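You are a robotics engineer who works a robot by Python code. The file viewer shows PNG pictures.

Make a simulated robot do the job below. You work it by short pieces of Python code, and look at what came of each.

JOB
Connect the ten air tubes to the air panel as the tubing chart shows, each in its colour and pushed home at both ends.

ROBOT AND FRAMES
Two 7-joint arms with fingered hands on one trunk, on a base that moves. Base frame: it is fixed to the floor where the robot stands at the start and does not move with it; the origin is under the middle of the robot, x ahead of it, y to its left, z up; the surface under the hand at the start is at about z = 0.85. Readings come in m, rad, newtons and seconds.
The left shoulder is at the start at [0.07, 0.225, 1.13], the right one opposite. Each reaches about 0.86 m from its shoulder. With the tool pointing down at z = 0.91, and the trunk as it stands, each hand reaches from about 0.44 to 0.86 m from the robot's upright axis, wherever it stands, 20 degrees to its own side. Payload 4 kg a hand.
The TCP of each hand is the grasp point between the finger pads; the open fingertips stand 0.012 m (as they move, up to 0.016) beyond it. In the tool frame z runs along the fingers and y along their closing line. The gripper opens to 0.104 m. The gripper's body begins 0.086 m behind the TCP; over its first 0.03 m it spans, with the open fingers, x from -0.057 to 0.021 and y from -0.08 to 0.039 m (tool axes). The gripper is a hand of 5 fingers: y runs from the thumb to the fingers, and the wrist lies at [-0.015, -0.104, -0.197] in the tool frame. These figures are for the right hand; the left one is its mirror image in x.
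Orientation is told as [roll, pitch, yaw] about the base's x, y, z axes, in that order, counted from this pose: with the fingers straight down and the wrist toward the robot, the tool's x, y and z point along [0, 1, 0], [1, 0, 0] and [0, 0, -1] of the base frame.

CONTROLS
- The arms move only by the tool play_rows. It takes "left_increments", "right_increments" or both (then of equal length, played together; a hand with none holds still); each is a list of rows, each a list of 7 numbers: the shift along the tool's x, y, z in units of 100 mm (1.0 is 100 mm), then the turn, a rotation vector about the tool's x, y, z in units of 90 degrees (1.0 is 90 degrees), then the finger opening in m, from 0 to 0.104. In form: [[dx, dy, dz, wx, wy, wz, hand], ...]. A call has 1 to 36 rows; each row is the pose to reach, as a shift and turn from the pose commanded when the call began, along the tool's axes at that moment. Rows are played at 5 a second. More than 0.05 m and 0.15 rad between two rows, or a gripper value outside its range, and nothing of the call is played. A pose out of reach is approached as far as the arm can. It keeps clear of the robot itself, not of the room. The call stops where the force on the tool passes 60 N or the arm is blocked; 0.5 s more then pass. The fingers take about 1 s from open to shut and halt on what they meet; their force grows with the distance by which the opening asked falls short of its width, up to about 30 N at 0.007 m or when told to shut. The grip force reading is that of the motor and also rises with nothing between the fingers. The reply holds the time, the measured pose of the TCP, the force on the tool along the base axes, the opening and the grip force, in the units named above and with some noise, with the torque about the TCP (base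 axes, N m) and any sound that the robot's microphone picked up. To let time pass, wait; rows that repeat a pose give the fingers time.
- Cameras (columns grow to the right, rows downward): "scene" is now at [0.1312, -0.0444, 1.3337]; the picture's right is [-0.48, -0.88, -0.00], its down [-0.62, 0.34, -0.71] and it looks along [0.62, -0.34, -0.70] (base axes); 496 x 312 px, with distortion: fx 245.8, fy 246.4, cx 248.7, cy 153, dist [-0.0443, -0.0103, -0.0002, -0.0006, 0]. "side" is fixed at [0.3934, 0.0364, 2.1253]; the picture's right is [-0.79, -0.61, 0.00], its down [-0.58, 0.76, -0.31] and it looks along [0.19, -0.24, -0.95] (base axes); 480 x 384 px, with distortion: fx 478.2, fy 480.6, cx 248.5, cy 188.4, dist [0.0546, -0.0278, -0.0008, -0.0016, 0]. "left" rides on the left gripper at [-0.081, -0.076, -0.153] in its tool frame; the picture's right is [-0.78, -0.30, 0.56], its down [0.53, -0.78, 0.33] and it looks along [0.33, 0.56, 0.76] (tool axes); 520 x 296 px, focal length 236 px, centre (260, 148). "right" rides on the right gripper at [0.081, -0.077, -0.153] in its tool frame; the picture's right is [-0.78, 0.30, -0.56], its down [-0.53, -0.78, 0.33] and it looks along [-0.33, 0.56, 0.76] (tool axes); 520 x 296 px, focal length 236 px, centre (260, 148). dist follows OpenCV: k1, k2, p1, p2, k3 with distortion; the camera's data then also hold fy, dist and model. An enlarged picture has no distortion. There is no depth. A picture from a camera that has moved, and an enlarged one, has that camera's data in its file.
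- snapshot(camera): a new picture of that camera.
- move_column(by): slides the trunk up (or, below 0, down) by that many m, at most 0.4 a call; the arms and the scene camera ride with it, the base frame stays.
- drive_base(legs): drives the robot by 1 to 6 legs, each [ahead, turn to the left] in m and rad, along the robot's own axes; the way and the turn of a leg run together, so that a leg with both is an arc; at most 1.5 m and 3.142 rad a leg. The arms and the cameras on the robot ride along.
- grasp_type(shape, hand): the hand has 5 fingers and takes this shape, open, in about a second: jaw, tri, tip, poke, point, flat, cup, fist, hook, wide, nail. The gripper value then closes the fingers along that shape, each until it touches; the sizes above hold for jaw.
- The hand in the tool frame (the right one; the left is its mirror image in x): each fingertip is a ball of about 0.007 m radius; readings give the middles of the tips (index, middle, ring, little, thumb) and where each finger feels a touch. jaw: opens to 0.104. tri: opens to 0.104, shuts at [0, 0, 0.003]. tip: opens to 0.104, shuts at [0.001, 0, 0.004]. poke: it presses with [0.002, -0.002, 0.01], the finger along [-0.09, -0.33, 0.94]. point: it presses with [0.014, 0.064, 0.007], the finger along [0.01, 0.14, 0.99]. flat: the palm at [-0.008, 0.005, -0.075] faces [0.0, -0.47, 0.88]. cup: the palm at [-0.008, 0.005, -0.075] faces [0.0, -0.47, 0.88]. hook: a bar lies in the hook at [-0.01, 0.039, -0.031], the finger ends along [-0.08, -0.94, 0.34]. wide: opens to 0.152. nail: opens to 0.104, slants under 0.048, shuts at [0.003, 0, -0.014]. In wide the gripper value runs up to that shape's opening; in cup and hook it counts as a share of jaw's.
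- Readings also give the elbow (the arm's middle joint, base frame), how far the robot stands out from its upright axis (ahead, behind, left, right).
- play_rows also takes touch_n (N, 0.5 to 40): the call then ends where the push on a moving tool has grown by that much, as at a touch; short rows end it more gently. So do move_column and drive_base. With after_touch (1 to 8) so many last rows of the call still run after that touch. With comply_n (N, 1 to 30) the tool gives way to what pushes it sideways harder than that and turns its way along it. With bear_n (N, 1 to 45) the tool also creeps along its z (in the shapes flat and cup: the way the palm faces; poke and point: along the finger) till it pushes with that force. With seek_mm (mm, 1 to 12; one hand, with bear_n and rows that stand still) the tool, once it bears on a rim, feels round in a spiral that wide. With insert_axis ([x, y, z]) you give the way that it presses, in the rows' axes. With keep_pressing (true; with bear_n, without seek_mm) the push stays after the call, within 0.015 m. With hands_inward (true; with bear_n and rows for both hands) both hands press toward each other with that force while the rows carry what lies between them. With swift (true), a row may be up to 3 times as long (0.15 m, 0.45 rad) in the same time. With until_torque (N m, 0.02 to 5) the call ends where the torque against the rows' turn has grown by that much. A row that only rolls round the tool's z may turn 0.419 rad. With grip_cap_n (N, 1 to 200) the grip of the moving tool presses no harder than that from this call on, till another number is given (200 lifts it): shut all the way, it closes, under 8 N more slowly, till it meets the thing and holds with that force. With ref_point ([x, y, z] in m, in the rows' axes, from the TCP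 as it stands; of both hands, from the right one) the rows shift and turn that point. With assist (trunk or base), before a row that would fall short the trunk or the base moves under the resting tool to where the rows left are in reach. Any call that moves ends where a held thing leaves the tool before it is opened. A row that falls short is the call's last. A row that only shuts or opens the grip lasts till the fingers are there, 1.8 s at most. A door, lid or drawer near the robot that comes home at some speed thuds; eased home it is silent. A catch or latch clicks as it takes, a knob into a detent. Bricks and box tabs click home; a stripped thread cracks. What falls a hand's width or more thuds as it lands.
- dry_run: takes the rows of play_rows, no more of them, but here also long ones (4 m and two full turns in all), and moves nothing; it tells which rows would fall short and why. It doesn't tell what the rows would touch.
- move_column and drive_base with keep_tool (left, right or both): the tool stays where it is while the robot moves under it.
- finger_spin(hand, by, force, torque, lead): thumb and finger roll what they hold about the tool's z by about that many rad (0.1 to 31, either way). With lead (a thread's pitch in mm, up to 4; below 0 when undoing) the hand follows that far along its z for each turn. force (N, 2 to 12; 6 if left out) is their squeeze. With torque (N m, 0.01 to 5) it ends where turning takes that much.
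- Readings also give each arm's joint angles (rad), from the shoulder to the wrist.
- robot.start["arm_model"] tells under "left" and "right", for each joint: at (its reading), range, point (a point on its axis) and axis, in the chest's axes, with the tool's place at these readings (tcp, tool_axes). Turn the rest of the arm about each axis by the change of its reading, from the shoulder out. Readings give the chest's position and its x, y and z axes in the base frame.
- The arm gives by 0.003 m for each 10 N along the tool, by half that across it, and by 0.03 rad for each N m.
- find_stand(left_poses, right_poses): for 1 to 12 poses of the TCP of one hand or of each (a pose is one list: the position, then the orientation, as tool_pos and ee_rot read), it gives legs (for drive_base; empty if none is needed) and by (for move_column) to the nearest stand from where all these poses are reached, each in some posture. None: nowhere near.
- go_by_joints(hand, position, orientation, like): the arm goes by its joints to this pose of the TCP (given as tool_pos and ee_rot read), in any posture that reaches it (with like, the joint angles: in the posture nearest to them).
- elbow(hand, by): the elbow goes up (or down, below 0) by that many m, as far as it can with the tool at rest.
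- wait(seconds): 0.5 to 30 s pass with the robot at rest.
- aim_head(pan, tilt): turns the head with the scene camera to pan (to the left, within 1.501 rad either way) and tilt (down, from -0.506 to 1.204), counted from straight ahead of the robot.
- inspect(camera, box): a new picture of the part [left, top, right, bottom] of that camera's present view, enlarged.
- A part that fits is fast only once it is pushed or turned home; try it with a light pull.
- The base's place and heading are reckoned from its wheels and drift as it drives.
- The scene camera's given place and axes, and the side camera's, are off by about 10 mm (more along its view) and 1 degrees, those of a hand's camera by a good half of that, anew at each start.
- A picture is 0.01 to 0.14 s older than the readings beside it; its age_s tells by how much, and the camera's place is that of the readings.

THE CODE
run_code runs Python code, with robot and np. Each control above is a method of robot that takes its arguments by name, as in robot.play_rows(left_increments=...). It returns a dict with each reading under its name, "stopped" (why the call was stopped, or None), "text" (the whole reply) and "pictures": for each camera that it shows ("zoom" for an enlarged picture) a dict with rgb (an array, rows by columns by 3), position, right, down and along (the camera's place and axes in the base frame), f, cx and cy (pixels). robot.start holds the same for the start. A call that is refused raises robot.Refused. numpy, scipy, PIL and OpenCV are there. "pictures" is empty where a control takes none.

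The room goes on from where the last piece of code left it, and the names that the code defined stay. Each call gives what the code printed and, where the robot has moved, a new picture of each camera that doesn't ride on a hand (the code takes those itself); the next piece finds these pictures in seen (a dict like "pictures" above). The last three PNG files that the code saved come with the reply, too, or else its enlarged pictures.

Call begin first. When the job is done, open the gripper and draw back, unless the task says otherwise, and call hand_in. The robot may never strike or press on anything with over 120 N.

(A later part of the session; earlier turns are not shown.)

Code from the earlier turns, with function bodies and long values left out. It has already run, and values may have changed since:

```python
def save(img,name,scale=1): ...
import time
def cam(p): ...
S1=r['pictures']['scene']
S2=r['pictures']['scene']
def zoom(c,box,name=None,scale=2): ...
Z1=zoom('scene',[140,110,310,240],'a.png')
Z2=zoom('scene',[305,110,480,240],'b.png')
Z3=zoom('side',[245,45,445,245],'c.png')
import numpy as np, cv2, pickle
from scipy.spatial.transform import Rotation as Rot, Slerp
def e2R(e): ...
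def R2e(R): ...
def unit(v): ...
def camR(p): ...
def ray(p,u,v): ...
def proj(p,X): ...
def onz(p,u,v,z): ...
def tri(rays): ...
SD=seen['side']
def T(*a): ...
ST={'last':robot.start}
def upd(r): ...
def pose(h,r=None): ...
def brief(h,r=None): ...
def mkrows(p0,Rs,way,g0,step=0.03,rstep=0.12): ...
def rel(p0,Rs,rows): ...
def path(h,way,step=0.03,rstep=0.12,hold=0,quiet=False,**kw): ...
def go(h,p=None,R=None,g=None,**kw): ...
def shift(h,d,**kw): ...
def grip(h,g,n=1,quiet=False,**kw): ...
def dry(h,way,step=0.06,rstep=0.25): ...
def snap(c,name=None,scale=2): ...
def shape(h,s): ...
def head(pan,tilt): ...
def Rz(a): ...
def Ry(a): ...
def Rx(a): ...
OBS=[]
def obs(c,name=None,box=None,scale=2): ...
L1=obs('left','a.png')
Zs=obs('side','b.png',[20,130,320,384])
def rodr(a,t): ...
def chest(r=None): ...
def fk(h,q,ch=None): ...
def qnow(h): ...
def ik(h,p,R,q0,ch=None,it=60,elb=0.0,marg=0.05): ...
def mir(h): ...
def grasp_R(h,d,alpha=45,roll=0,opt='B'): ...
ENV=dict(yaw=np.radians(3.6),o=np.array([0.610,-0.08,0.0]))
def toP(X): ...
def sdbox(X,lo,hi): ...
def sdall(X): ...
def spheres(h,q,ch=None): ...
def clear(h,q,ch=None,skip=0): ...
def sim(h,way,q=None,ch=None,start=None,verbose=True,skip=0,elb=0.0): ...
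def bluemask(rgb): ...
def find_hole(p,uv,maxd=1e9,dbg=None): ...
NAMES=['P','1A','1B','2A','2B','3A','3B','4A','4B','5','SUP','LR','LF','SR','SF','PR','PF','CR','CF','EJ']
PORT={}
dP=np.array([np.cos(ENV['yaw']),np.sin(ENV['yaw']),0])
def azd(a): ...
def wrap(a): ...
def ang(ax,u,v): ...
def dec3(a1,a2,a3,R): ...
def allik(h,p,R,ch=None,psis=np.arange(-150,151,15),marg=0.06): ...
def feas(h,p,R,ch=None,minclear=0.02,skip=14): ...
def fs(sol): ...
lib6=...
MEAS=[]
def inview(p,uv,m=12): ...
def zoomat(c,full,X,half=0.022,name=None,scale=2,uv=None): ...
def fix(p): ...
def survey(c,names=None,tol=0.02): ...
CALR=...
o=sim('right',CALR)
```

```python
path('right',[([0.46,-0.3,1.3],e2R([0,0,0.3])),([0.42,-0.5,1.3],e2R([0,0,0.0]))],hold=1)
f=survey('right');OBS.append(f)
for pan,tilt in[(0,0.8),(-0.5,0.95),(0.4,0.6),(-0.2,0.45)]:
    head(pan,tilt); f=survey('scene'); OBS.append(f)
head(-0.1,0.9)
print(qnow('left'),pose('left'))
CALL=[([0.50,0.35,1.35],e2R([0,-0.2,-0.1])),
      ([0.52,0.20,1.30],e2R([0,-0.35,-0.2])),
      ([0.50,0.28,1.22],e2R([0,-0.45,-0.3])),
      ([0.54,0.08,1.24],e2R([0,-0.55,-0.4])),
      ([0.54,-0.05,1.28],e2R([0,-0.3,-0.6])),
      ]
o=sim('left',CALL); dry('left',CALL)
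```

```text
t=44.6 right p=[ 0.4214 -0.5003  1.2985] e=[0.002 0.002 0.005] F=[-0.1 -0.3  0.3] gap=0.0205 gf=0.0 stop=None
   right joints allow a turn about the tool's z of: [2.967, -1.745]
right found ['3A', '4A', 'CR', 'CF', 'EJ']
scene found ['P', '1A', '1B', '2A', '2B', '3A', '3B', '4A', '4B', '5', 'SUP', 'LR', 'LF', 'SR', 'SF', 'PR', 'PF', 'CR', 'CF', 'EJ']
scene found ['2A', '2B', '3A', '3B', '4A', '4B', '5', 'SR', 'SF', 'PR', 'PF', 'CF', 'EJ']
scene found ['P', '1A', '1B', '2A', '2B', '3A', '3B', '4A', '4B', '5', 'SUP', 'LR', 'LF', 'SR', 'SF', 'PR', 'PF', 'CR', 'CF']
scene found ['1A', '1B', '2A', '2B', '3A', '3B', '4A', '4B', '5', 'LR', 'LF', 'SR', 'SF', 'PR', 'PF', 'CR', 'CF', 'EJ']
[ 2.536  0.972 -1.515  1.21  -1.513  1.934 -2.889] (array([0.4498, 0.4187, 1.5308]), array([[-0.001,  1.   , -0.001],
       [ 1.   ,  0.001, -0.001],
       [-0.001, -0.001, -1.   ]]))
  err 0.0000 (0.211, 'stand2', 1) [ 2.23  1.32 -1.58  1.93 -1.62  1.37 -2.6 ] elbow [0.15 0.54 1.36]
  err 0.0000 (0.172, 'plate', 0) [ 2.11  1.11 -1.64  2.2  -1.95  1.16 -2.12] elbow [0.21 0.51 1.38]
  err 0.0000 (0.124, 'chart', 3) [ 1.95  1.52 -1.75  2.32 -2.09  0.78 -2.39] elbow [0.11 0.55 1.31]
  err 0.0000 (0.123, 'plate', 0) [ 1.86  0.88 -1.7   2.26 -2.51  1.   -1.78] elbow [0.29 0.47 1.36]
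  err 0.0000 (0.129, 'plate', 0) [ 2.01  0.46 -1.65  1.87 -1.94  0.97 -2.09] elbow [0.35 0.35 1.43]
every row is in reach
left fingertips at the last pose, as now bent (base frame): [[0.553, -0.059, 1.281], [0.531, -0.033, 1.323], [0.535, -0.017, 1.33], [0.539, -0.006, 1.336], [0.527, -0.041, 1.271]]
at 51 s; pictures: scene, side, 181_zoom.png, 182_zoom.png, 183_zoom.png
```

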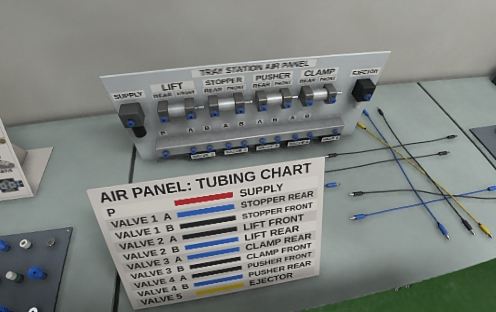

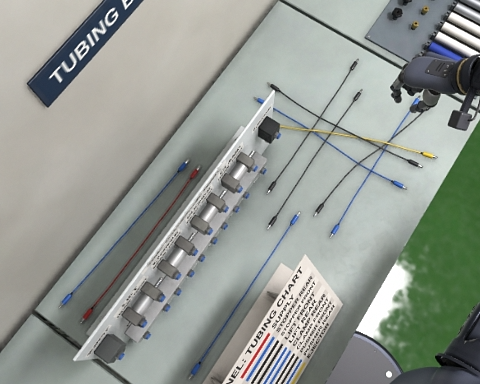

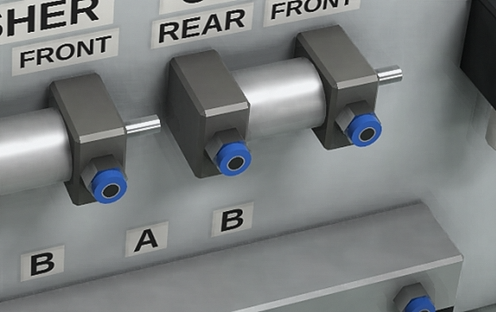

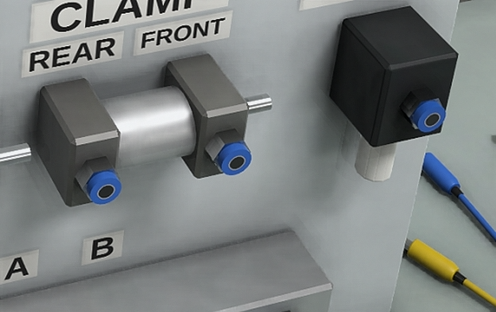

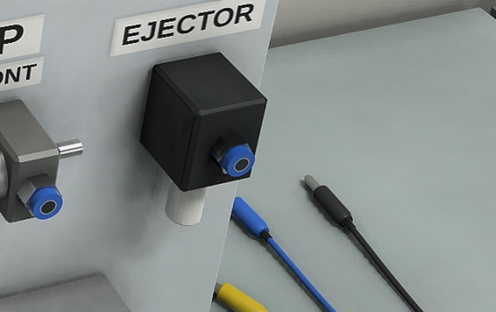

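```python
for i,w in enumerate(CALL):
    r=go('left',*w,hold=2); c=clear('left',qnow('left'))[0]; print(qnow('left'),c)
    if r['stopped'] or c[0]<0.04: break
    f=survey('left'); OBS.append(f)
    if i in(1,2,4): save(f['rgb'],f'c{i}.png',2)
lib7=r'''
from scipy.optimize import least_squares
CAL={c:np.zeros(6) for c in('left','right','scene','side')}
def fixc(p,c6):
    q=dict(p); R=camR(p); q['position']=np.array(p['position'])+R@c6[:3]; R=R@Rot.from_rotvec(c6[3:]).as_matrix()
    q['right'],q['down'],q['along']=R.T; q['fixed']=True; return q
def fix(p): return p if p.get('fixed') else fixc(p,CAL[p['cam']])
def bundle(meas,PTS,cams=('left','right','scene'),verbose=True):
    ns=sorted({m['n'] for m in meas}); x0=np.r_[np.concatenate([CAL[c] for c in cams]),np.concatenate([PTS[n] for n in ns])]
    Rm=np.array([camR(m['p']) for m in meas]);Pm=np.array([m['p']['position'] for m in meas])
    xy=np.array([(lambda d:d[:2]/d[2])(camR(m['p']).T@ray(m['p'],*m['uv'])[1]) for m in meas])
    ci=np.array([cams.index(m['cam']) for m in meas]);ni=np.array([ns.index(m['n']) for m in meas]);k=6*len(cams)
    def err(x):
        C=x[:k].reshape(-1,6);X=x[k:].reshape(-1,3)[ni]; c=np.einsum('nij,ni->nj',Rm,X-Pm)-C[ci,:3]
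        c=Rot.from_rotvec(C[ci,3:]).inv().apply(c); return c[:,:2]-xy*c[:,2:]
    def res(x): return np.r_[err(x).ravel()/0.0005,(x[:k].reshape(-1,6)/[.008,.008,.008,.015,.015,.015]).ravel()]
    s=least_squares(res,x0,loss='soft_l1'); e=err(s.x); cov=np.sqrt(np.diag(np.linalg.inv(s.jac.T@s.jac)))
    if verbose:
        for i,c in enumerate(cams): print(c,s.x[6*i:6*i+6],'+-',cov[6*i:6*i+6],'rms mm',1000*np.sqrt((e[ci==i]**2).mean()).round(5),(ci==i).sum())
    return {c:s.x[6*i:6*i+6] for i,c in enumerate(cams)},{n:s.x[k+3*i:k+3*i+3] for i,n in enumerate(ns)},e
'''
open('lib7.py','w').write(lib7); exec(lib7)
C,X,e=bundle(MEAS,PORT)
for n in NAMES: print(n,X[n],toP(X[n])[0])
import collections
d=collections.defaultdict(list)
for m,ee in zip(MEAS,e): d[(m['cam'],m['view'])].append(ee*1000)
for k,v in d.items(): print(k,len(v),np.mean(v,0).round(2),np.std(v,0).round(2))
```

```text
t=53.2 left p=[0.5006 0.349  1.3485] e=[ 0.    -0.201 -0.099] F=[-1.   0.4 -0.4] gap=0.0218 gf=0.0 stop=None
   left joints allow a turn about the tool's z of: [0.175, -2.618]
[ 2.217  1.323 -1.569  1.939 -1.627  1.368 -2.594] (0.21, 'stand2', 1)
left found ['SUP', 'LR', 'LF']
t=55.1 left p=[0.5193 0.2005 1.3012] e=[ 0.001 -0.347 -0.199] F=[-0.9  0.6 -0.7] gap=0.0218 gf=0.0 stop=None
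   left joints allow a turn about the tool's z of: [0.524, -5.585]
[ 2.105  1.108 -1.632  2.196 -1.943  1.173 -2.126] (0.173, 'plate', 0)
left found ['P', '1A', '1B', '2A', '2B', 'SUP', 'LR', 'LF', 'SR', 'SF']
t=56.8 left p=[0.5001 0.2806 1.2187] e=[-0.003 -0.453 -0.299] F=[ 0.3  0.9 -0.4] gap=0.0218 gf=0.0 stop=None
   left joints allow a turn about the tool's z of: [0.175, -5.76]
[ 1.902  1.525 -1.716  2.314 -2.087  0.768 -2.393] (0.122, 'chart', 3)
left found ['P', '1A', '1B', '2A', '2B', 'SUP', 'LR', 'LF', 'SR', 'SF']
t=58.8 left p=[0.5394 0.0804 1.2409] e=[-0.001 -0.553 -0.399] F=[-0.4  0.9  0.7] gap=0.0218 gf=0.0 stop=None
   left joints allow a turn about the tool's z of: [0.698, -5.411]
[ 1.866  0.881 -1.696  2.26  -2.51   0.993 -1.778] (0.125, 'plate', 0)
left found ['2A', '2B', '3A', '3B', '4A', 'LF', 'SR', 'SF', 'PR', 'PF', 'CR']
t=60.5 left p=[ 0.5398 -0.0501  1.2785] e=[ 0.004 -0.296 -0.605] F=[0.6 0.6 0.2] gap=0.0218 gf=0.0 stop=None
   left joints allow a turn about the tool's z of: [0.524, -6.109]
[ 2.002  0.456 -1.639  1.866 -1.936  0.976 -2.105] (0.152, 'plate', 0)
left found ['2B', '3A', '3B', '4A', '4B', 'SR', 'SF', 'PR', 'PF', 'CR', 'CF', 'EJ']
left [ 0.0017 -0.0056 -0.0133 -0.0107  0.0068  0.0103] +- [0.0008 0.001  0.0007 0.0017 0.0019 0.0011] rms mm 0.29 46
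right [ 0.0035 -0.0028  0.0019 -0.0084 -0.0153 -0.0007] +- [0.0008 0.0006 0.0008 0.0017 0.0019 0.0013] rms mm 0.69 28
scene [-0.0019  0.0034  0.0209 -0.0009  0.0158  0.0011] +- [0.0007 0.0007 0.0003 0.001  0.001  0.0004] rms mm 0.15 70
P [0.5856 0.1714 0.9308] [-0.0086  0.2525  0.9308]
1A [0.591  0.0943 0.9306] [-0.0081  0.1752  0.9306]
1B [0.5942 0.0483 0.9307] [-0.0077  0.1291  0.9307]
2A [ 0.5979 -0.0057  0.9306] [-0.0074  0.0749  0.9306]
2B [ 0.6014 -0.0518  0.9304] [-0.0068  0.0287  0.9304]
3A [ 0.6057 -0.106   0.9294] [-0.0059 -0.0257  0.9294]
3B [ 0.6087 -0.1521  0.9297] [-0.0058 -0.0719  0.9297]
4A [ 0.6115 -0.2058  0.9307] [-0.0064 -0.1257  0.9307]
4B [ 0.614  -0.2516  0.9315] [-0.0068 -0.1715  0.9315]
5 [ 0.6189 -0.3332  0.9322] [-0.007  -0.2532  0.9322]
SUP [0.5811 0.2208 1.0625] [-0.01    0.302   1.0625]
LR [0.5865 0.143  1.0624] [-0.0094  0.224   1.0624]
LF [0.5909 0.0792 1.0623] [-0.0091  0.1601  1.0623]
SR [0.5958 0.0212 1.0614] [-0.0078  0.1019  1.0614]
SF [ 0.6003 -0.0428  1.0613] [-0.0074  0.0377  1.0613]
PR [ 0.6047 -0.1009  1.0607] [-0.0066 -0.0205  1.0607]
PF [ 0.6085 -0.1646  1.0616] [-0.0069 -0.0844  1.0616]
CR [ 0.613  -0.2229  1.0612] [-0.006  -0.1428  1.0612]
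CF [ 0.6168 -0.2866  1.0615] [-0.0062 -0.2066  1.0615]
EJ [ 0.6227 -0.3877  1.0624] [-0.0066 -0.3079  1.0624]
('right', 30.7) 3 [-0.77  0.73] [0.12 0.07]
('right', 32.2) 4 [-0.13  0.19] [0.06 0.19]
('right', 34.1) 5 [ 0.16 -0.87] [0.28 0.12]
('right', 35.6) 3 [1.22 0.01] [0.48 0.08]
('right', 37.1) 4 [-1.44  0.49] [0.72 0.3 ]
('right', 38.6) 4 [ 0.33 -0.29] [0.07 0.27]
('right', 44.6) 5 [ 0.16 -0.03] [0.21 0.09]
('scene', 45.8) 20 [ 0.1  -0.14] [0.12 0.09]
('scene', 47.1) 13 [-0.03  0.14] [0.13 0.09]
('scene', 48.7) 19 [0.01 0.1 ] [0.12 0.12]
('scene', 50.1) 18 [-0.11 -0.05] [0.12 0.11]
('left', 53.2) 3 [-0.47  0.07] [0.07 0.02]
('left', 55.1) 10 [-0.26  0.23] [0.19 0.19]
('left', 56.8) 10 [ 0.2  -0.22] [0.1  0.16]
('left', 58.8) 11 [-0.03 -0.18] [0.23 0.11]
('left', 60.5) 12 [0.23 0.15] [0.35 0.16]
at 61 s; pictures: scene, side, c1.png, c2.png, c4.png
```

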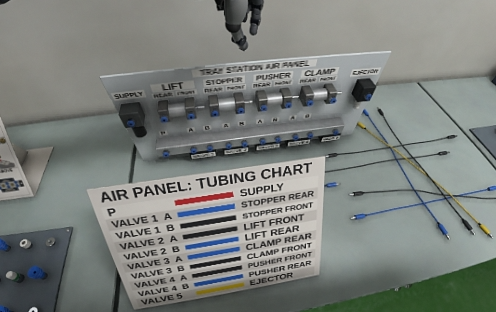

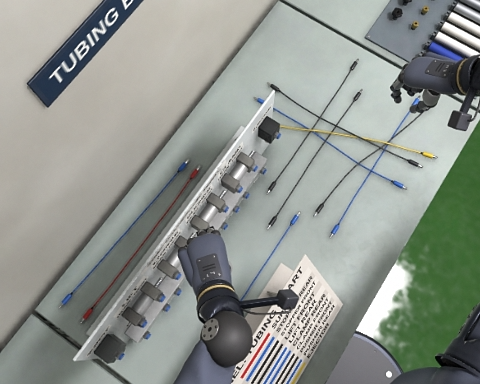

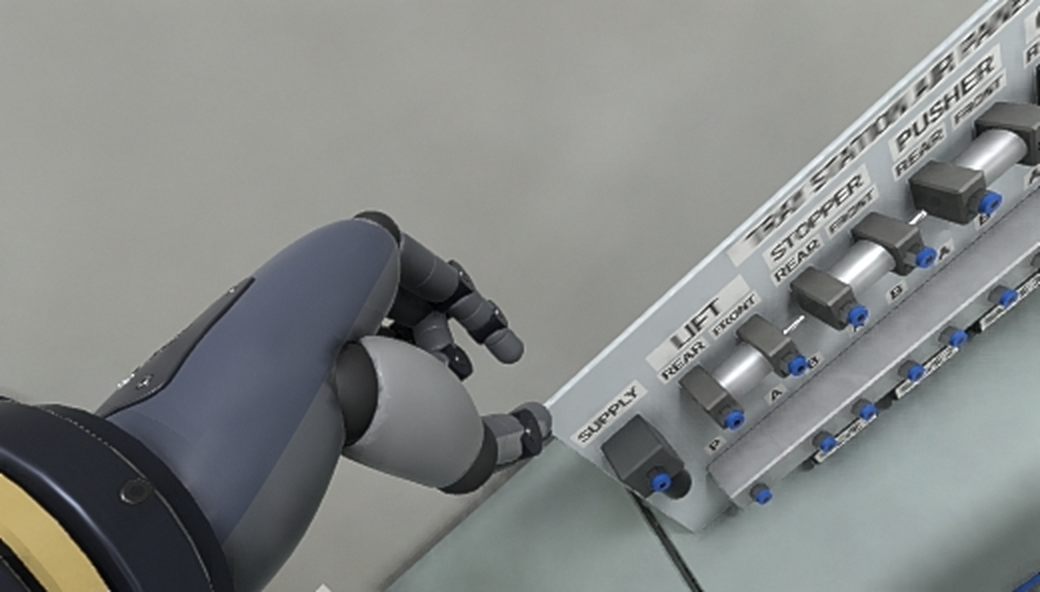

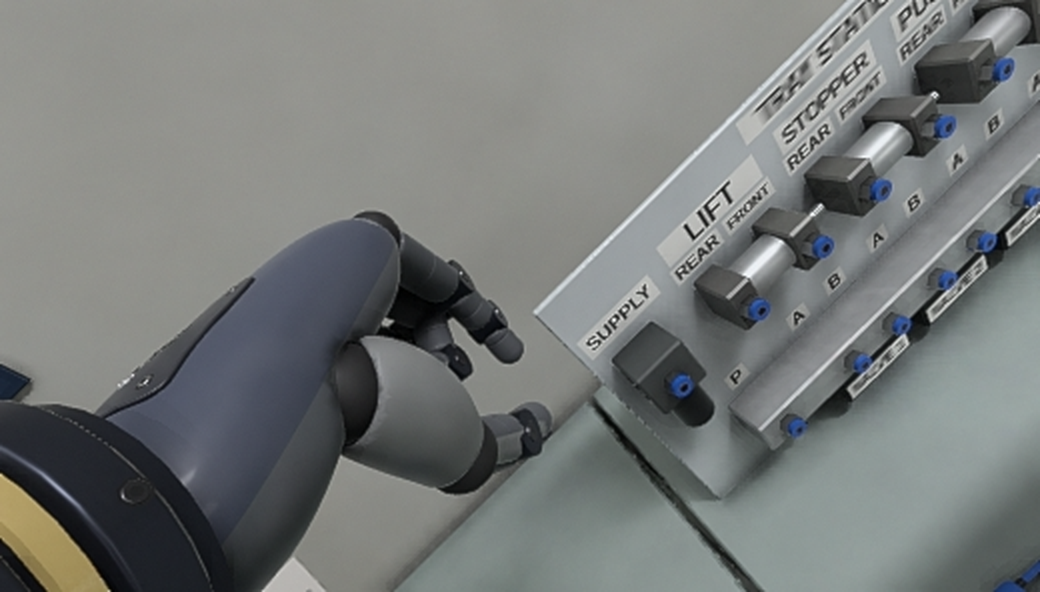

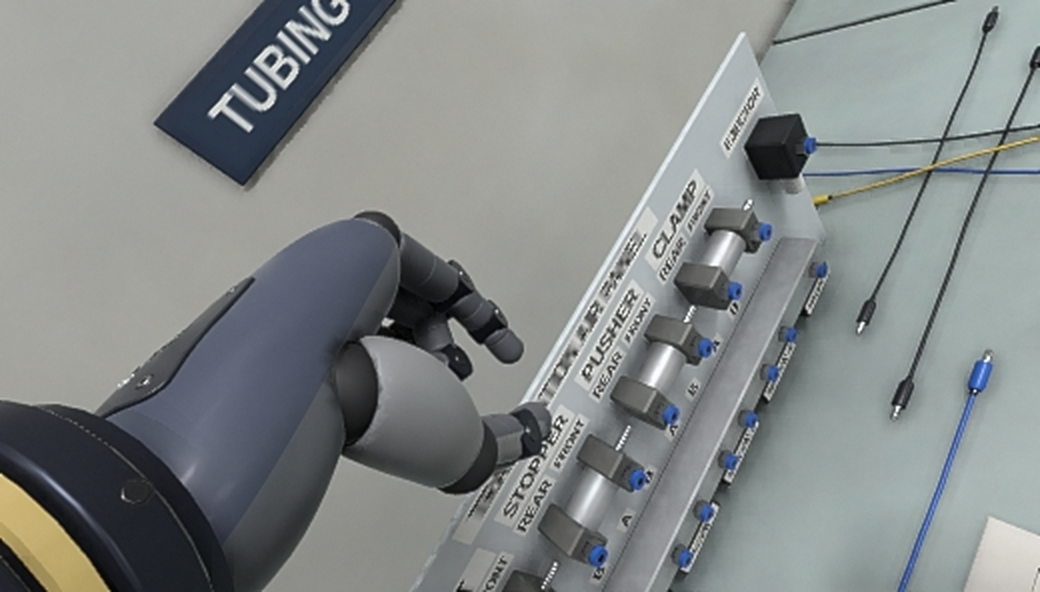

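```python
CAL.update(C); PORT.update(X)
A=np.array([PORT[n] for n in NAMES]); c=A.mean(0); u,s,vt=np.linalg.svd(A[:,:2]-c[:2]); t=vt[0]*np.sign(vt[0][1])
ENV['yaw']=np.arctan2(-t[0],t[1]); o=np.r_[c[:2],0]; ENV['o']=o
Y=toP(A); ENV['o']=o+np.r_[t,0]*Y[1:9,1].mean(); Y=toP(A); print(np.degrees(ENV['yaw']),ENV['o']); print(Y.T)
PL={n:np.array([0,Y[i,1],Y[:10,2].mean() if i<10 else Y[10:,2].mean()]) for i,n in enumerate(NAMES)}
def fromP(Y):
    c,s=np.cos(ENV['yaw']),np.sin(ENV['yaw']); Y=np.asarray(Y,float)
    return ENV['o']+Y@np.array([[c,s,0],[-s,c,0],[0,0,1]])
def setports():
    global dP
    dP=np.array([np.cos(ENV['yaw']),np.sin(ENV['yaw']),0])
    for n in NAMES: PORT[n]=fromP(PL[n])
setports()
path('left',[([0.50,0.1,1.40],e2R([0,-0.2,-0.3])),([0.45,0.45,1.38],e2R([0,-0.1,-0.2]))],hold=1)
def blobs(p,kind='blue',amin=15):
    a=p['rgb'].astype(float); s=a.sum(2)/3+15
    m={'blue':bluemask(p['rgb'])>0.4,'red':(a[...,0]-0.5*(a[...,1]+a[...,2]))/s>0.5,'yellow':(0.5*(a[...,0]+a[...,1])-a[...,2])/s>0.5,'black':a.max(2)<95}[kind]
    return m.astype(np.uint8)
sd=obs('side'); SM=[]
for n in NAMES:
    X0=PORT[n]+0.003*dP; z=zoomat('side',sd,X0); m=blobs(z); k,lab,st,ce=cv2.connectedComponentsWithStats(m)
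    uv=proj(z,X0); cand=[(np.linalg.norm(ce[i]-uv),i) for i in range(1,k) if 300<st[i,4]<3000]
    if cand:
        d,i=min(cand); SM.append((X0,cam(z),ce[i])); print(n,ce[i]-uv,st[i,4])
sc=obs('scene')
ZA=obs('scene','a.png',[70,140,340,312]); ZB=obs('side','b.png',[170,240,350,384]); ZC=obs('scene','c.png',[320,90,496,260])
```

```text
3.9170342212298723 [ 0.6026 -0.0788  0.    ]
[[ 0.0001  0.0002  0.0003  0.0003  0.0006  0.0013  0.0011  0.0002 -0.0004 -0.0011 -0.001  -0.0009 -0.0009  0.      0.0001  0.0005 -0.      0.0005 -0.0001
  -0.001 ]
 [ 0.2508  0.1736  0.1274  0.0733  0.0271 -0.0273 -0.0735 -0.1273 -0.1731 -0.2548  0.3004  0.2224  0.1585  0.1002  0.0361 -0.0222 -0.086  -0.1444 -0.2083
  -0.3095]
 [ 0.9308  0.9306  0.9307  0.9306  0.9304  0.9294  0.9297  0.9307  0.9315  0.9322  1.0625  1.0624  1.0623  1.0614  1.0613  1.0607  1.0616  1.0612  1.0615
   1.0624]]
t=65.3 left p=[0.448  0.4466 1.38  ] e=[ 0.001 -0.101 -0.2  ] F=[ 0.2 -0.9  0. ] gap=0.0218 gf=0.3 stop=None
   left joints allow a turn about the tool's z of: [0.0, -2.094]
P [ -0.9875 -20.1249] 456
1A [ -1.3482 -15.9934] 447
1B [ -1.338  -14.0106] 421
2A [ -1.7625 -10.9219] 411
2B [-2.0914 -8.6314] 403
3A [-2.1074 -5.9699] 386
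3B [-2.2665 -4.0567] 372
4A [-1.7725 -2.4153] 366
4B [-1.1422 -1.5424] 351
5 [-0.2999  0.181 ] 331
SUP [  1.1123 -23.0192] 643
LR [  0.1341 -17.7086] 612
LF [  0.2377 -14.3921] 581
SR [ -0.319  -10.6599] 545
SF [-0.905  -6.8966] 522
PR [-0.91   -3.8469] 505
PF [-0.6603 -1.6382] 483
CR [-0.8638  1.4766] 472
CF [-0.7218  3.5652] 447
EJ [0.8227 5.3677] 418
at 65 s; pictures: scene, side, a.png, b.png, c.png
```

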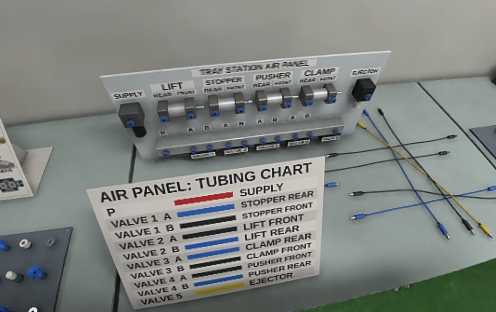

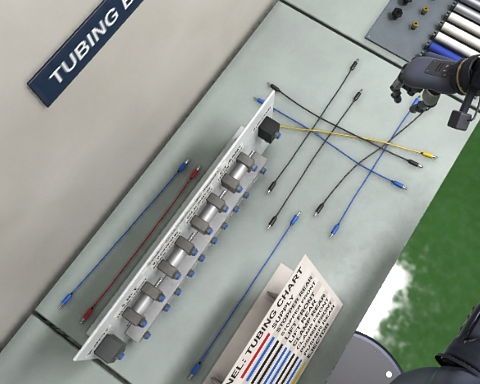

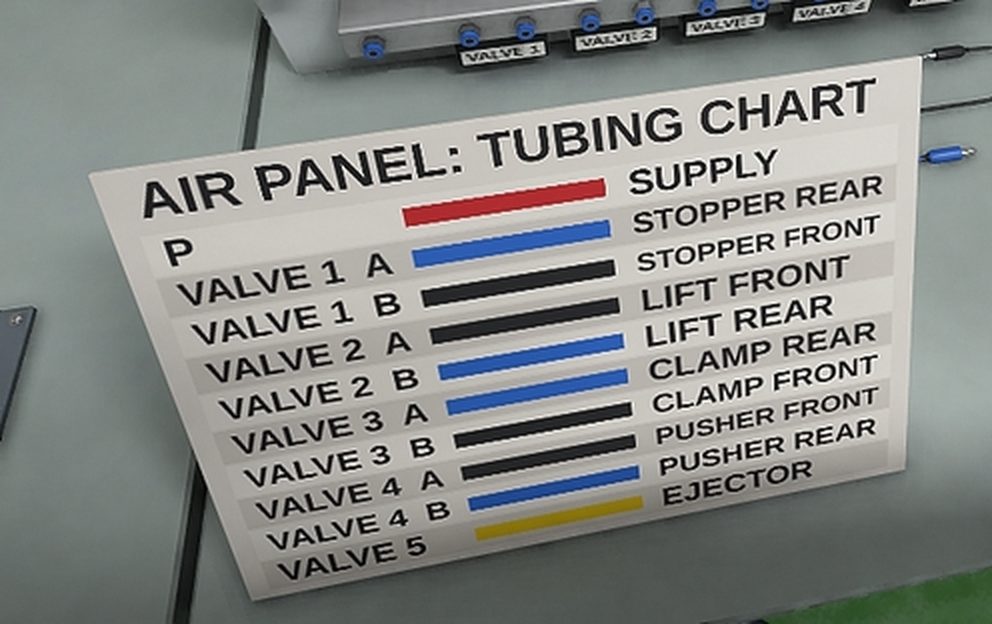

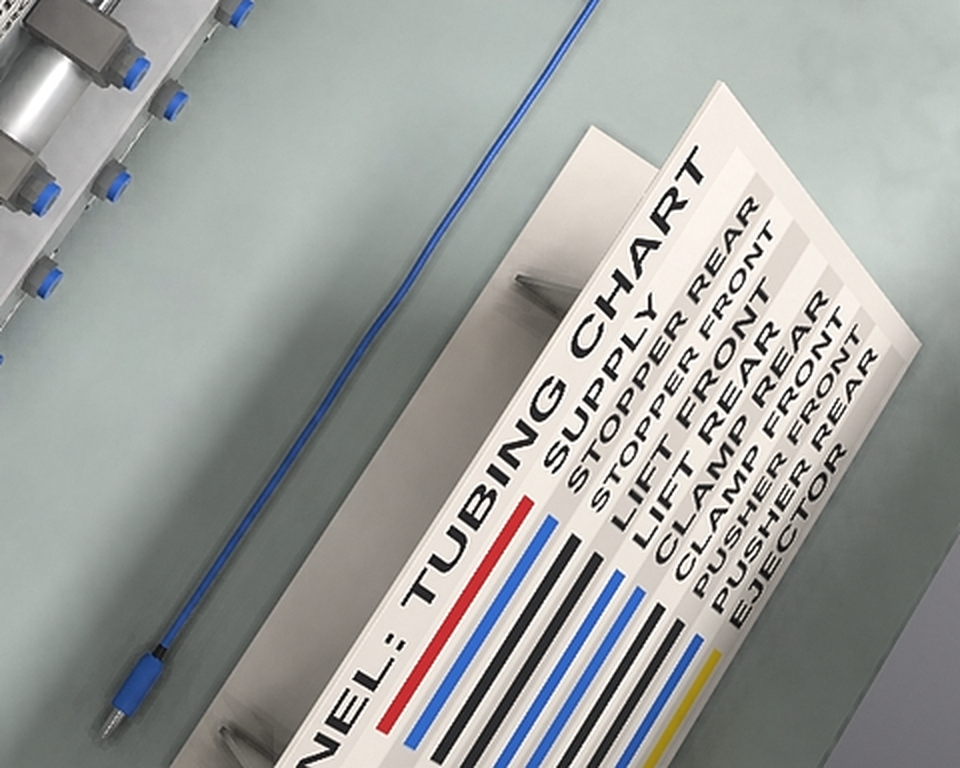

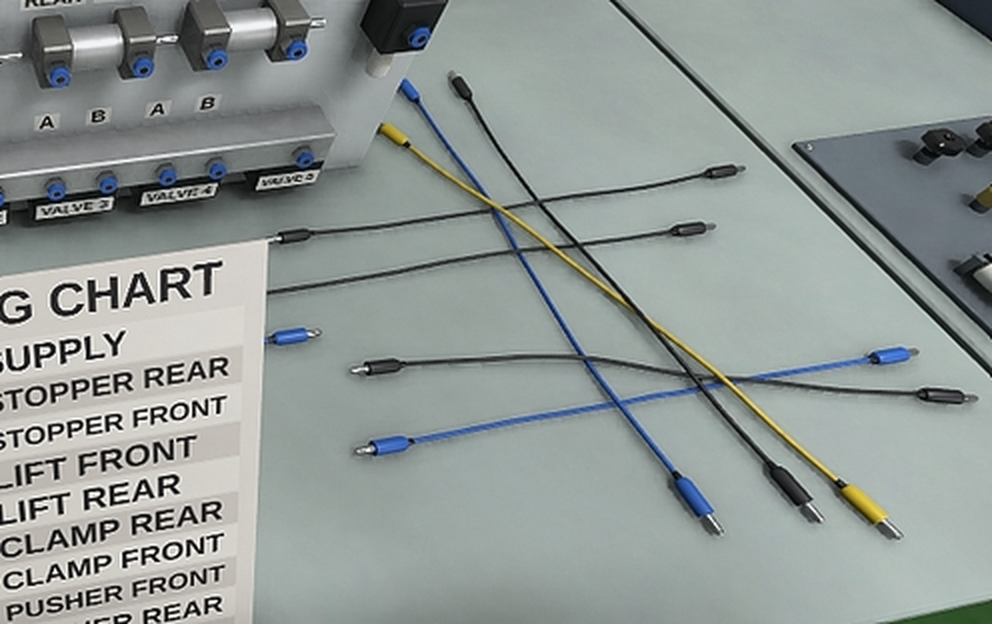

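```python
def sleeve_uv(z,uv,kind,op=5):
    m=blobs(z,kind); m=cv2.morphologyEx(m,cv2.MORPH_CLOSE,np.ones((3,3),np.uint8))
    m=cv2.morphologyEx(m,cv2.MORPH_OPEN,cv2.getStructuringElement(cv2.MORPH_ELLIPSE,(op,op)))
    k,lab,st,ce=cv2.connectedComponentsWithStats(m)
    i=min(range(1,k),key=lambda i:np.linalg.norm(ce[i]-uv)); return ce[i],st[i,4]
PM=[]
for kind,(u,v) in [('blue',(291,337)),('blue',(389,445)),('blue',(889,356)),('blue',(693,497)),('yellow',(864,503)),('blue',(409,91))]:
    X0=onz(fix(ZC),u/2,v/2,0.856); a=fix(zoomat('scene',fix(sc),X0)); b=zoomat('side',sd,X0)
    ua,A1=sleeve_uv(a,proj(a,X0),kind,13); ub,A2=sleeve_uv(b,proj(b,X0),kind,15); PM.append((cam(a),ua,cam(b),ub)); print(X0,ua-proj(a,X0),ub-proj(b,X0),A1,A2)
def res(x):
    r=[(proj(fixc(p,x[:6]),X0)-uv)/p['f']*1300 for X0,p,uv in SM]
    r+=[(proj(fixc(b,x[:6]),onz(a,*ua,x[6]))-ub)/b['f']*1300 for a,ua,b,ub in PM]
    return np.r_[np.ravel(r),x[:6]/0.02*0.5]
s=least_squares(res,np.r_[np.zeros(6),0.856],loss='soft_l1'); print(s.x,res(s.x).round(1)); CAL['side']=s.x[:6]
for p in (Z1,Z2,S1,S2): p['cam']='scene'
for p in (Z3,SD): p['cam']='side'
def T(*a): return tri([ray(fix(p),u,v) for p,u,v in a])
def TP(n,*a): X,e=T(*a); print(n,X,toP(X)[0],e)
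TP('chart TR',(ZA,922/2,56/2),(ZB,722/2,81/2),(S1,869/2,205/2))
TP('chart BR',(ZA,905/2,469/2),(ZB,921/2,343/2),(S1,754/2,562/2))
TP('chart TL',(ZA,89/2,174/2),(S1,200/2,167/2),(S2,171/2,457/2))
TP('chart BL',(ZA,251/2,600/2),(S1,263/2,526/2))
for n,(p,u,v,z) in dict(baseR=(ZB,591/2,126/2,.853),baseL=(L1,912/2,413/2,.853),rib1=(ZB,517/2,277/2,.853),rib2=(ZB,222/2,731/2,.853),front=(ZB,826/2,766/2,.85),front2=(ZB,958/2,560/2,.85),back1=(Zs,498/2,0,.85),back2=(Zs,73/2,543/2,.85),foot=(Zs,224/2,612/2,.855),st2=(L1,611/2,443/2,.85),st2b=(L1,560/2,341/2,.85)).items():
    X=onz(fix(p),u,v,z); print(n,X,toP(X)[0])
TP('panel TR',(Z2,880/2,73/2),(Z3,206/2,173/2)); TP('panel TL',(Z1,128/2,50/2),(Zs,188/2,690/2))
TP('panel BL',(ZA,298/2,73/2),(L1,772/2,277/2))
TP('stand2 top',(S2,86/2,252/2),(sc,0,112))
```

```text
[ 0.4863 -0.2977  0.856 ] [-0.4116 -1.8447] [-9.1348  0.9672] 1301 1492
[ 0.3822 -0.3437  0.856 ] [ 3.5566 -1.1516] [-10.1171   0.1502] 1438 1455
[ 0.415  -0.8052  0.856 ] [ 5.2674 -1.4393] [-2.342   4.6932] 973 817
[ 0.3173 -0.5595  0.856 ] [-0.2254 -1.5118] [-12.6862   9.2062] 1601 1484
[ 0.2991 -0.6876  0.856 ] [-1.775  0.249] [-16.7076  13.8294] 1632 1269
[ 0.7775 -0.5279  0.856 ] [-0.7368 -2.0679] [-6.2874  1.0586] 690 850
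[-0.0007 -0.0082 -0.0162 -0.0067  0.001  -0.011   0.8562] [-0.3  0.2 -0.3  0.2 -0.3  0.3 -0.2  0.  -0.  -0.1 -0.  -0.3  0.1 -0.3 -0.1 -0.2 -0.3  0.1 -0.6  0.6  0.2  0.1  0.2  0.  -0.   0.3  0.1  0.1  0.2 -0.1  0.1
 -0.2 -0.   0.1  0.1 -0.2  0.1 -0.  -0.5  0.8  0.2 -1.4  0.3 -1.  -0.5  1.5 -0.3 -0.9  1.6  0.1  3.2  0.  -0.  -0.2 -0.4 -0.2  0.  -0.3]
chart TR [ 0.4041 -0.1824  1.1159] [-0.2051 -0.0898  1.1159] [0.0007, 0.0003, 0.0007]
chart BR [ 0.2531 -0.1922  0.8589] [-0.3564 -0.0892  0.8589] [0.0008, 0.0002, 0.0008]
chart TL [0.3742 0.2374 1.1167] [-0.2062  0.331   1.1167] [0.0004, 0.0003, 0.0007]
chart BL [0.2248 0.2282 0.8546] [-0.356   0.3321  0.8546] [0.0002, 0.0002]
baseR [ 0.4446 -0.1786  0.853 ] [-0.1644 -0.0887  0.853 ]
baseL [0.4181 0.2389 0.853 ] [-0.1624  0.3296  0.853 ]
rib1 [ 0.4286 -0.096   0.853 ] [-0.1748 -0.0053  0.853 ]
rib2 [0.4104 0.1566 0.853 ] [-0.1757  0.248   0.853 ]
front [ 0.1768 -0.0064  0.85  ] [-0.4199  0.1014  0.85  ]
front2 [ 0.18  -0.121  0.85 ] [-0.4245 -0.0132  0.85  ]
back1 [ 0.9179 -0.3021  0.85  ] [ 0.2993 -0.2443  0.85  ]
back2 [0.8734 0.3091 0.85  ] [0.2967 0.3685 0.85  ]
foot [0.7308 0.2696 0.855 ] [0.1517 0.3388 0.855 ]
st2 [0.5363 0.5723 0.85  ] [-0.0217  0.6541  0.85  ]
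st2b [0.7225 0.5833 0.85  ] [0.1648 0.6524 0.85  ]
panel TR [ 0.6818 -0.4336  1.1618] [ 0.0547 -0.3593  1.1618] [0.0013, 0.0013]
panel TL [0.6357 0.2636 1.1604] [0.0564 0.3394 1.1604] [0.0015, 0.0015]
panel BL [0.6333 0.2635 0.851 ] [0.054  0.3394 0.851 ] [0.0013, 0.0013]
stand2 top [0.4983 0.383  1.1993] [-0.0725  0.4679  1.1993] [0.0057, 0.0057]
at 65 s; pictures: 284_zoom.png, 285_zoom.png, 286_zoom.png
```

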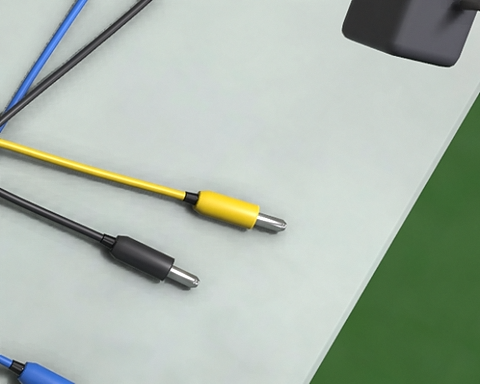

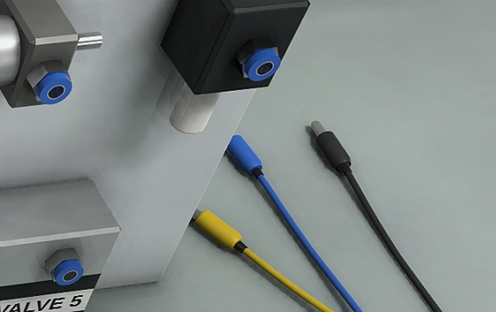

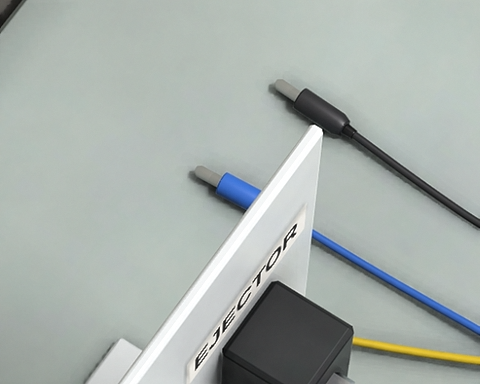

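```python
BOX={'plate':([0.053,-0.362,0.8],[0.064,0.342,1.162]),'upper':([0.013,-0.335,1.04],[0.055,0.325,1.09]),'uports':([0.0,-0.32,1.053],[0.02,0.31,1.071]),
     'filter':([0.015,0.285,1.0],[0.055,0.315,1.05]),'lower':([0.013,-0.28,0.87],[0.055,0.275,0.955]),'lports':([0.0,-0.265,0.922],[0.02,0.26,0.94]),
     'foot':([0.055,-0.36,0.8],[0.153,0.34,0.857]),'wall':([0.30,-3,0],[1,3,3]),'table':([-0.425,-3,0.80],[1,3,0.85]),
     'chartbase':([-0.36,-0.09,0.8],[-0.163,0.332,0.855]),'stand2':([-0.025,0.65,0.8],[0.17,1.1,1.13])}
CH=dict(b=np.array([-0.356,0.855]),t=np.array([-0.2055,1.117]),y=(-0.09,0.332))
def sdall(X):
    Y=toP(X); o={k:sdbox(Y,*v) for k,v in BOX.items()}
    u=CH['t']-CH['b'];L=np.linalg.norm(u);u=u/L; D=Y[:,[0,2]]-CH['b']; nn=D@np.array([u[1],-u[0]])
    o['chart']=sdbox(np.c_[D@u,Y[:,1],nn],[0,CH['y'][0],-0.001],[L,CH['y'][1],0.004])
    e=(Y[:,0]+0.175)*0.96+(Y[:,2]-0.853)*0.28
    o['rib']=np.min([np.hypot(np.maximum(np.maximum(e,-nn),0),Y[:,1]-y0)-0.003 for y0 in(-0.005,0.248)],0)
    return o
HS=np.array([[0,0.018,-0.02,.010],[0,-0.02,-0.02,.012],[0.003,0.028,-0.045,.011],[0.003,-0.033,-0.045,.016],[0.008,0.02,-0.08,.015],[0.004,-0.035,-0.075,.02],
 [-0.009,0.015,-0.045,.018],[-0.026,0.012,-0.052,.018],[-0.04,0.008,-0.06,.016],[-0.04,0.012,-0.085,.018],[-0.015,0.015,-0.09,.022],
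 [-0.004,-0.025,-0.11,.028],[-0.03,-0.025,-0.11,.028],[-0.015,-0.05,-0.13,.034],[-0.015,-0.0714,-0.1533,.036],[-0.015,-0.1045,-0.197,.038],
 [0.085,-0.084,-0.162,.024],[0.045,-0.08,-0.16,.015]])
def spheres(h,q,ch=None):
    p,R,P,A=fk(h,q,ch); H=HS.copy(); H[:,0]*=mir(h)
    S=[np.c_[p+H[:,:3]@R.T,H[:,3]]]
    for t in np.linspace(0.08,1,12): S.append([[*(P[5]+(P[3]-P[5])*t),0.038+0.014*t]])
    for t in np.linspace(0.2,0.8,4): S.append([[*(P[3]+(P[1]-P[3])*t),0.06]])
    return np.vstack(S)
def hclear(h,p,R,skip=2):
    H=HS[skip:].copy(); H[:,0]*=mir(h); o=sdall(p+H[:,:3]@R.T)
    return min((round(float((d-H[:,3]).min()),3),k,int((d-H[:,3]).argmin())+skip) for k,d in o.items())
n='2A'
for opt in 'AB':
    print(opt,'rows alpha, cols roll',list(range(-60,76,15)))
    for al in(15,20,25,30,35,40):
        row=[]
        for ro in range(-60,76,15):
            R=grasp_R('right',dP,al,ro,opt); c=min(hclear('right',PORT[n]-dP*x,R) for x in(0.018,0.042)); row.append(f"{int(c[0]*1000):3d}{c[1][:4]:4s}{c[2]:<2d}")
        print(al,' '.join(row))
for r_ in (-30,30): print(r_, grasp_R('right',[1,0,0],25,r_,'A')@[-.015,-.1045,-.197], grasp_R('right',[1,0,0],25,r_,'B')@[-.015,-.1045,-.197])
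f=fix(obs('side',None,[380,40,480,160])); im=cv2.resize(f['rgb'],None,fx=2,fy=2,interpolation=cv2.INTER_CUBIC).copy()
for s in spheres('right',qnow('right')):
    uv=proj(f,s[:3])*2; cv2.circle(im,tuple(int(x) for x in uv),int(2*s[3]*f['f']/((s[:3]-f['position'])@f['along'])),(255,0,0),1)
save(im,'a.png')
```

```text
A rows alpha, cols roll [-60, -45, -30, -15, 0, 15, 30, 45, 60, 75]
15  -8lowe8    2upor12  -7upor12 -10upor12  -9upor12  -2upor12   9uppe9   13lowe7    3lowe8  -11lpor12
20  -3lpor7    8lowe7    2upor12   0upor12   1upor12   5upor12  14uppe9   17lowe7    6lowe8   -9tabl15
25   1lpor7   10lpor7   11upor12  10upor12  11upor12  14upor12  20uppe9   21lowe7   11lowe8  -10tabl15
30   5lpor7    8char16   9char16  13rib 16   2rib 16   8rib 16  18rib 16  23rib 16  16lowe8  -12tabl15
35   9char16   6char16   9char16   2rib 16  -9rib 16   0rib 16   9rib 16  13rib 16   9rib 16 -14tabl15
40   6char16   6char16   7char15  -8rib 16 -18rib 16  -6rib 16   2rib 16   3rib 16  -3rib 16 -17tabl15
B rows alpha, cols roll [-60, -45, -30, -15, 0, 15, 30, 45, 60, 75]
15 -29lowe16   2filt16 -27uppe16 -33uppe16  -5uppe16   7plat16   7plat16   2uppe16 -21uppe16 -33uppe16
20 -17lowe16   2filt16 -17upor16 -17uppe16  -1uppe16  14uppe16  16uppe16   5uppe16 -16uppe16 -30upor16
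25  -5lpor16  10filt16 -13upor16  -7upor16   8uppe16  21uppe16  23uppe16  13uppe16  -1uppe16 -15upor16
30   3rib 15  15rib 15   2upor16   5upor16  15char15  11char15  11char15  11char15  11upor16   1upor16
35 -14rib 15  -2rib 15  11rib 15  19upor16   8char15  -2char15  -3char15  -3char15   1char15  14char15
40 -30rib 15 -17rib 15  -2rib 15  18char15   2char15  -9char15 -14char15 -14char15  -7char15   4char15
-30 [-0.0697  0.0019  0.2124] [-0.0969  0.1766  0.0969]
30 [-0.0697 -0.1829  0.1079] [-0.0969  0.0044  0.2014]
at 65 s; pictures: a.png
```

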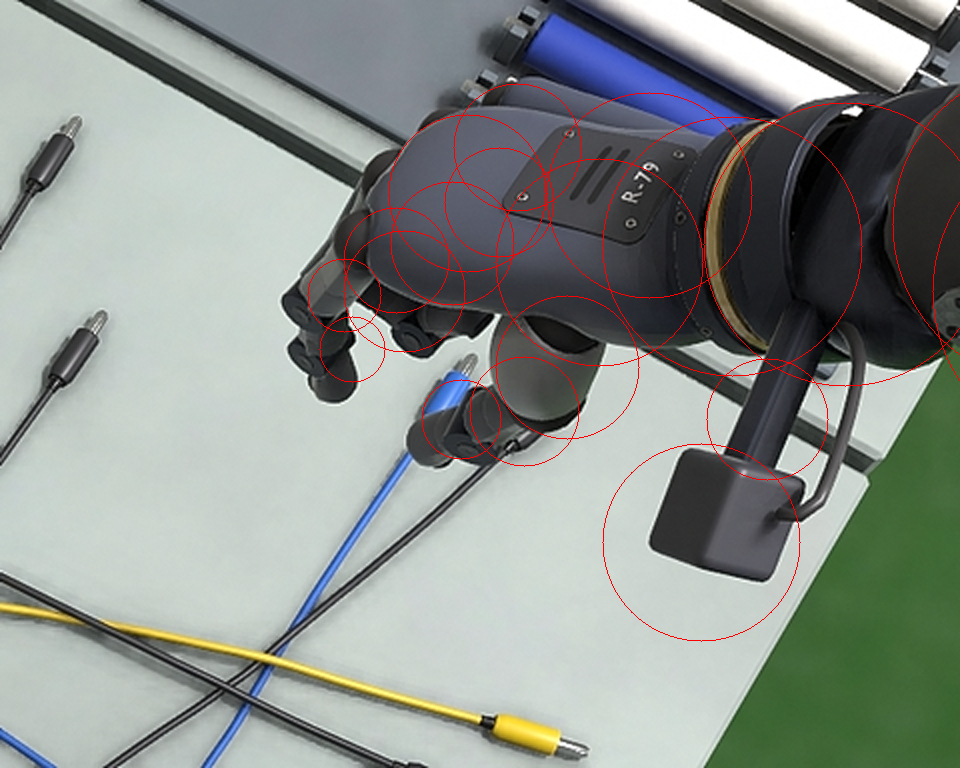

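```python
HS[16]=[0.082,-0.079,-0.156,0.021]
def scan(h,n,opt,ch,als=(26,),rolls=(-30,-15,0,15,30,45),psis=np.arange(-60,136,15)):
    best={}
    for al in als:
        for ro in rolls:
            R=grasp_R(h,dP,al,ro*mir(h),opt); hc=min(hclear(h,PORT[n]-dP*x,R) for x in(0.018,0.042))[0]
            for psi,q,mg in allik(h,PORT[n]-dP*0.042,R,ch,psis,marg=0.12):
                c=clear(h,q,ch,18)[0][0]; k='N' if q[5]<0 else 'P'
                sc=min(hc+0.005,c)
                if k not in best or sc>best[k][0]: best[k]=(sc,al,ro,psi,c)
    return best
t0=time.time()
for zc in(1.30,1.43):
  ch=(np.array([0.0,0,zc]),np.eye(3))
  for h,opt in(('right','A'),('right','B'),('left','A'),('left','B')):
    print(zc,h,opt)
    for n in('P','1A','2A','3A','4A','5'):
        b=scan(h,n,opt,ch); print('    ',n,{k:f"{v[0]*1000:.0f}mm ro{v[2]} psi{v[3]} arm{v[4]*1000:.0f}" for k,v in b.items()})
print(time.time()-t0)
```

```text
1.3 right A
     P {'N': '21mm ro15 psi45 arm25', 'P': '21mm ro15 psi45 arm25'}
     1A {'N': '18mm ro-30 psi45 arm48', 'P': '18mm ro-30 psi45 arm48'}
     2A {'N': '27mm ro45 psi120 arm59', 'P': '27mm ro45 psi60 arm64'}
     3A {'N': '27mm ro45 psi60 arm100', 'P': '27mm ro45 psi45 arm98'}
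     4A {'N': '27mm ro45 psi45 arm101', 'P': '27mm ro45 psi45 arm101'}
     5 {'N': '27mm ro45 psi30 arm113', 'P': '27mm ro45 psi30 arm113'}
1.3 right B
     P {'P': '17mm ro45 psi60 arm20', 'N': '17mm ro45 psi60 arm20'}
     1A {'P': '24mm ro30 psi45 arm24', 'N': '24mm ro30 psi45 arm24'}
     2A {'P': '25mm ro30 psi45 arm25', 'N': '25mm ro30 psi45 arm25'}
     3A {'P': '21mm ro15 psi45 arm21', 'N': '-8mm ro45 psi120 arm-8'}
     4A {'P': '26mm ro30 psi60 arm36', 'N': '26mm ro30 psi90 arm32'}
     5 {'P': '26mm ro30 psi60 arm136', 'N': '26mm ro30 psi60 arm137'}
1.3 left A
     P {'N': '21mm ro15 psi60 arm72', 'P': '21mm ro15 psi60 arm72'}
     1A {'N': '27mm ro45 psi120 arm64', 'P': '27mm ro45 psi60 arm72'}
     2A {'N': '21mm ro15 psi60 arm25', 'P': '21mm ro15 psi60 arm25'}
     3A {'N': '21mm ro15 psi60 arm29', 'P': '21mm ro15 psi60 arm29'}
     4A {'N': '21mm ro15 psi45 arm27', 'P': '21mm ro15 psi45 arm27'}
     5 {}
1.3 left B
     P {'P': '23mm ro30 psi60 arm23', 'N': '23mm ro30 psi60 arm23'}
     1A {'P': '25mm ro30 psi60 arm25', 'N': '25mm ro30 psi60 arm25'}
     2A {'P': '26mm ro30 psi45 arm26', 'N': '26mm ro30 psi45 arm26'}
     3A {'N': '23mm ro30 psi60 arm23', 'P': '23mm ro30 psi60 arm23'}
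     4A {'P': '-6mm ro45 psi105 arm-6'}
     5 {}
1.43 right A
     P {'N': '18mm ro0 psi60 arm35', 'P': '18mm ro0 psi75 arm26'}
     1A {'N': '20mm ro15 psi60 arm20', 'P': '20mm ro15 psi60 arm20'}
     2A {'N': '27mm ro45 psi75 arm32', 'P': '27mm ro45 psi60 arm30'}
     3A {'N': '27mm ro45 psi-60 arm30', 'P': '27mm ro45 psi-60 arm30'}
     4A {'N': '26mm ro30 psi45 arm91', 'P': '26mm ro30 psi-60 arm87'}
     5 {'P': '21mm ro15 psi-60 arm108', 'N': '21mm ro15 psi30 arm115'}
1.43 right B
     P {'P': '17mm ro45 psi75 arm17'}
     1A {'P': '23mm ro30 psi60 arm23', 'N': '17mm ro45 psi60 arm21'}
     2A {'P': '24mm ro30 psi60 arm24', 'N': '24mm ro30 psi60 arm24'}
     3A {'P': '23mm ro30 psi60 arm23', 'N': '2mm ro45 psi105 arm2'}
     4A {'P': '26mm ro30 psi60 arm36', 'N': '26mm ro30 psi90 arm31'}
     5 {'P': '26mm ro30 psi45 arm135', 'N': '26mm ro30 psi60 arm136'}
1.43 left A
     P {'N': '21mm ro15 psi90 arm65', 'P': '21mm ro15 psi45 arm68'}
     1A {'N': '27mm ro45 psi120 arm36', 'P': '27mm ro45 psi45 arm39'}
     2A {'N': '21mm ro15 psi60 arm27', 'P': '21mm ro15 psi60 arm27'}
     3A {'N': '21mm ro15 psi60 arm27', 'P': '21mm ro15 psi60 arm27'}
     4A {'N': '16mm ro0 psi105 arm16', 'P': '16mm ro0 psi105 arm16'}
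     5 {}
1.43 left B
     P {'P': '25mm ro30 psi60 arm25', 'N': '25mm ro30 psi60 arm25'}
     1A {'P': '26mm ro30 psi60 arm26', 'N': '26mm ro30 psi60 arm26'}
     2A {'P': '26mm ro30 psi60 arm26', 'N': '26mm ro30 psi60 arm26'}
     3A {'P': '18mm ro30 psi90 arm18', 'N': '17mm ro45 psi60 arm22'}
     4A {}
     5 {}
4.776576280593872
at 65 s; pictures: none, as the robot has not moved
```

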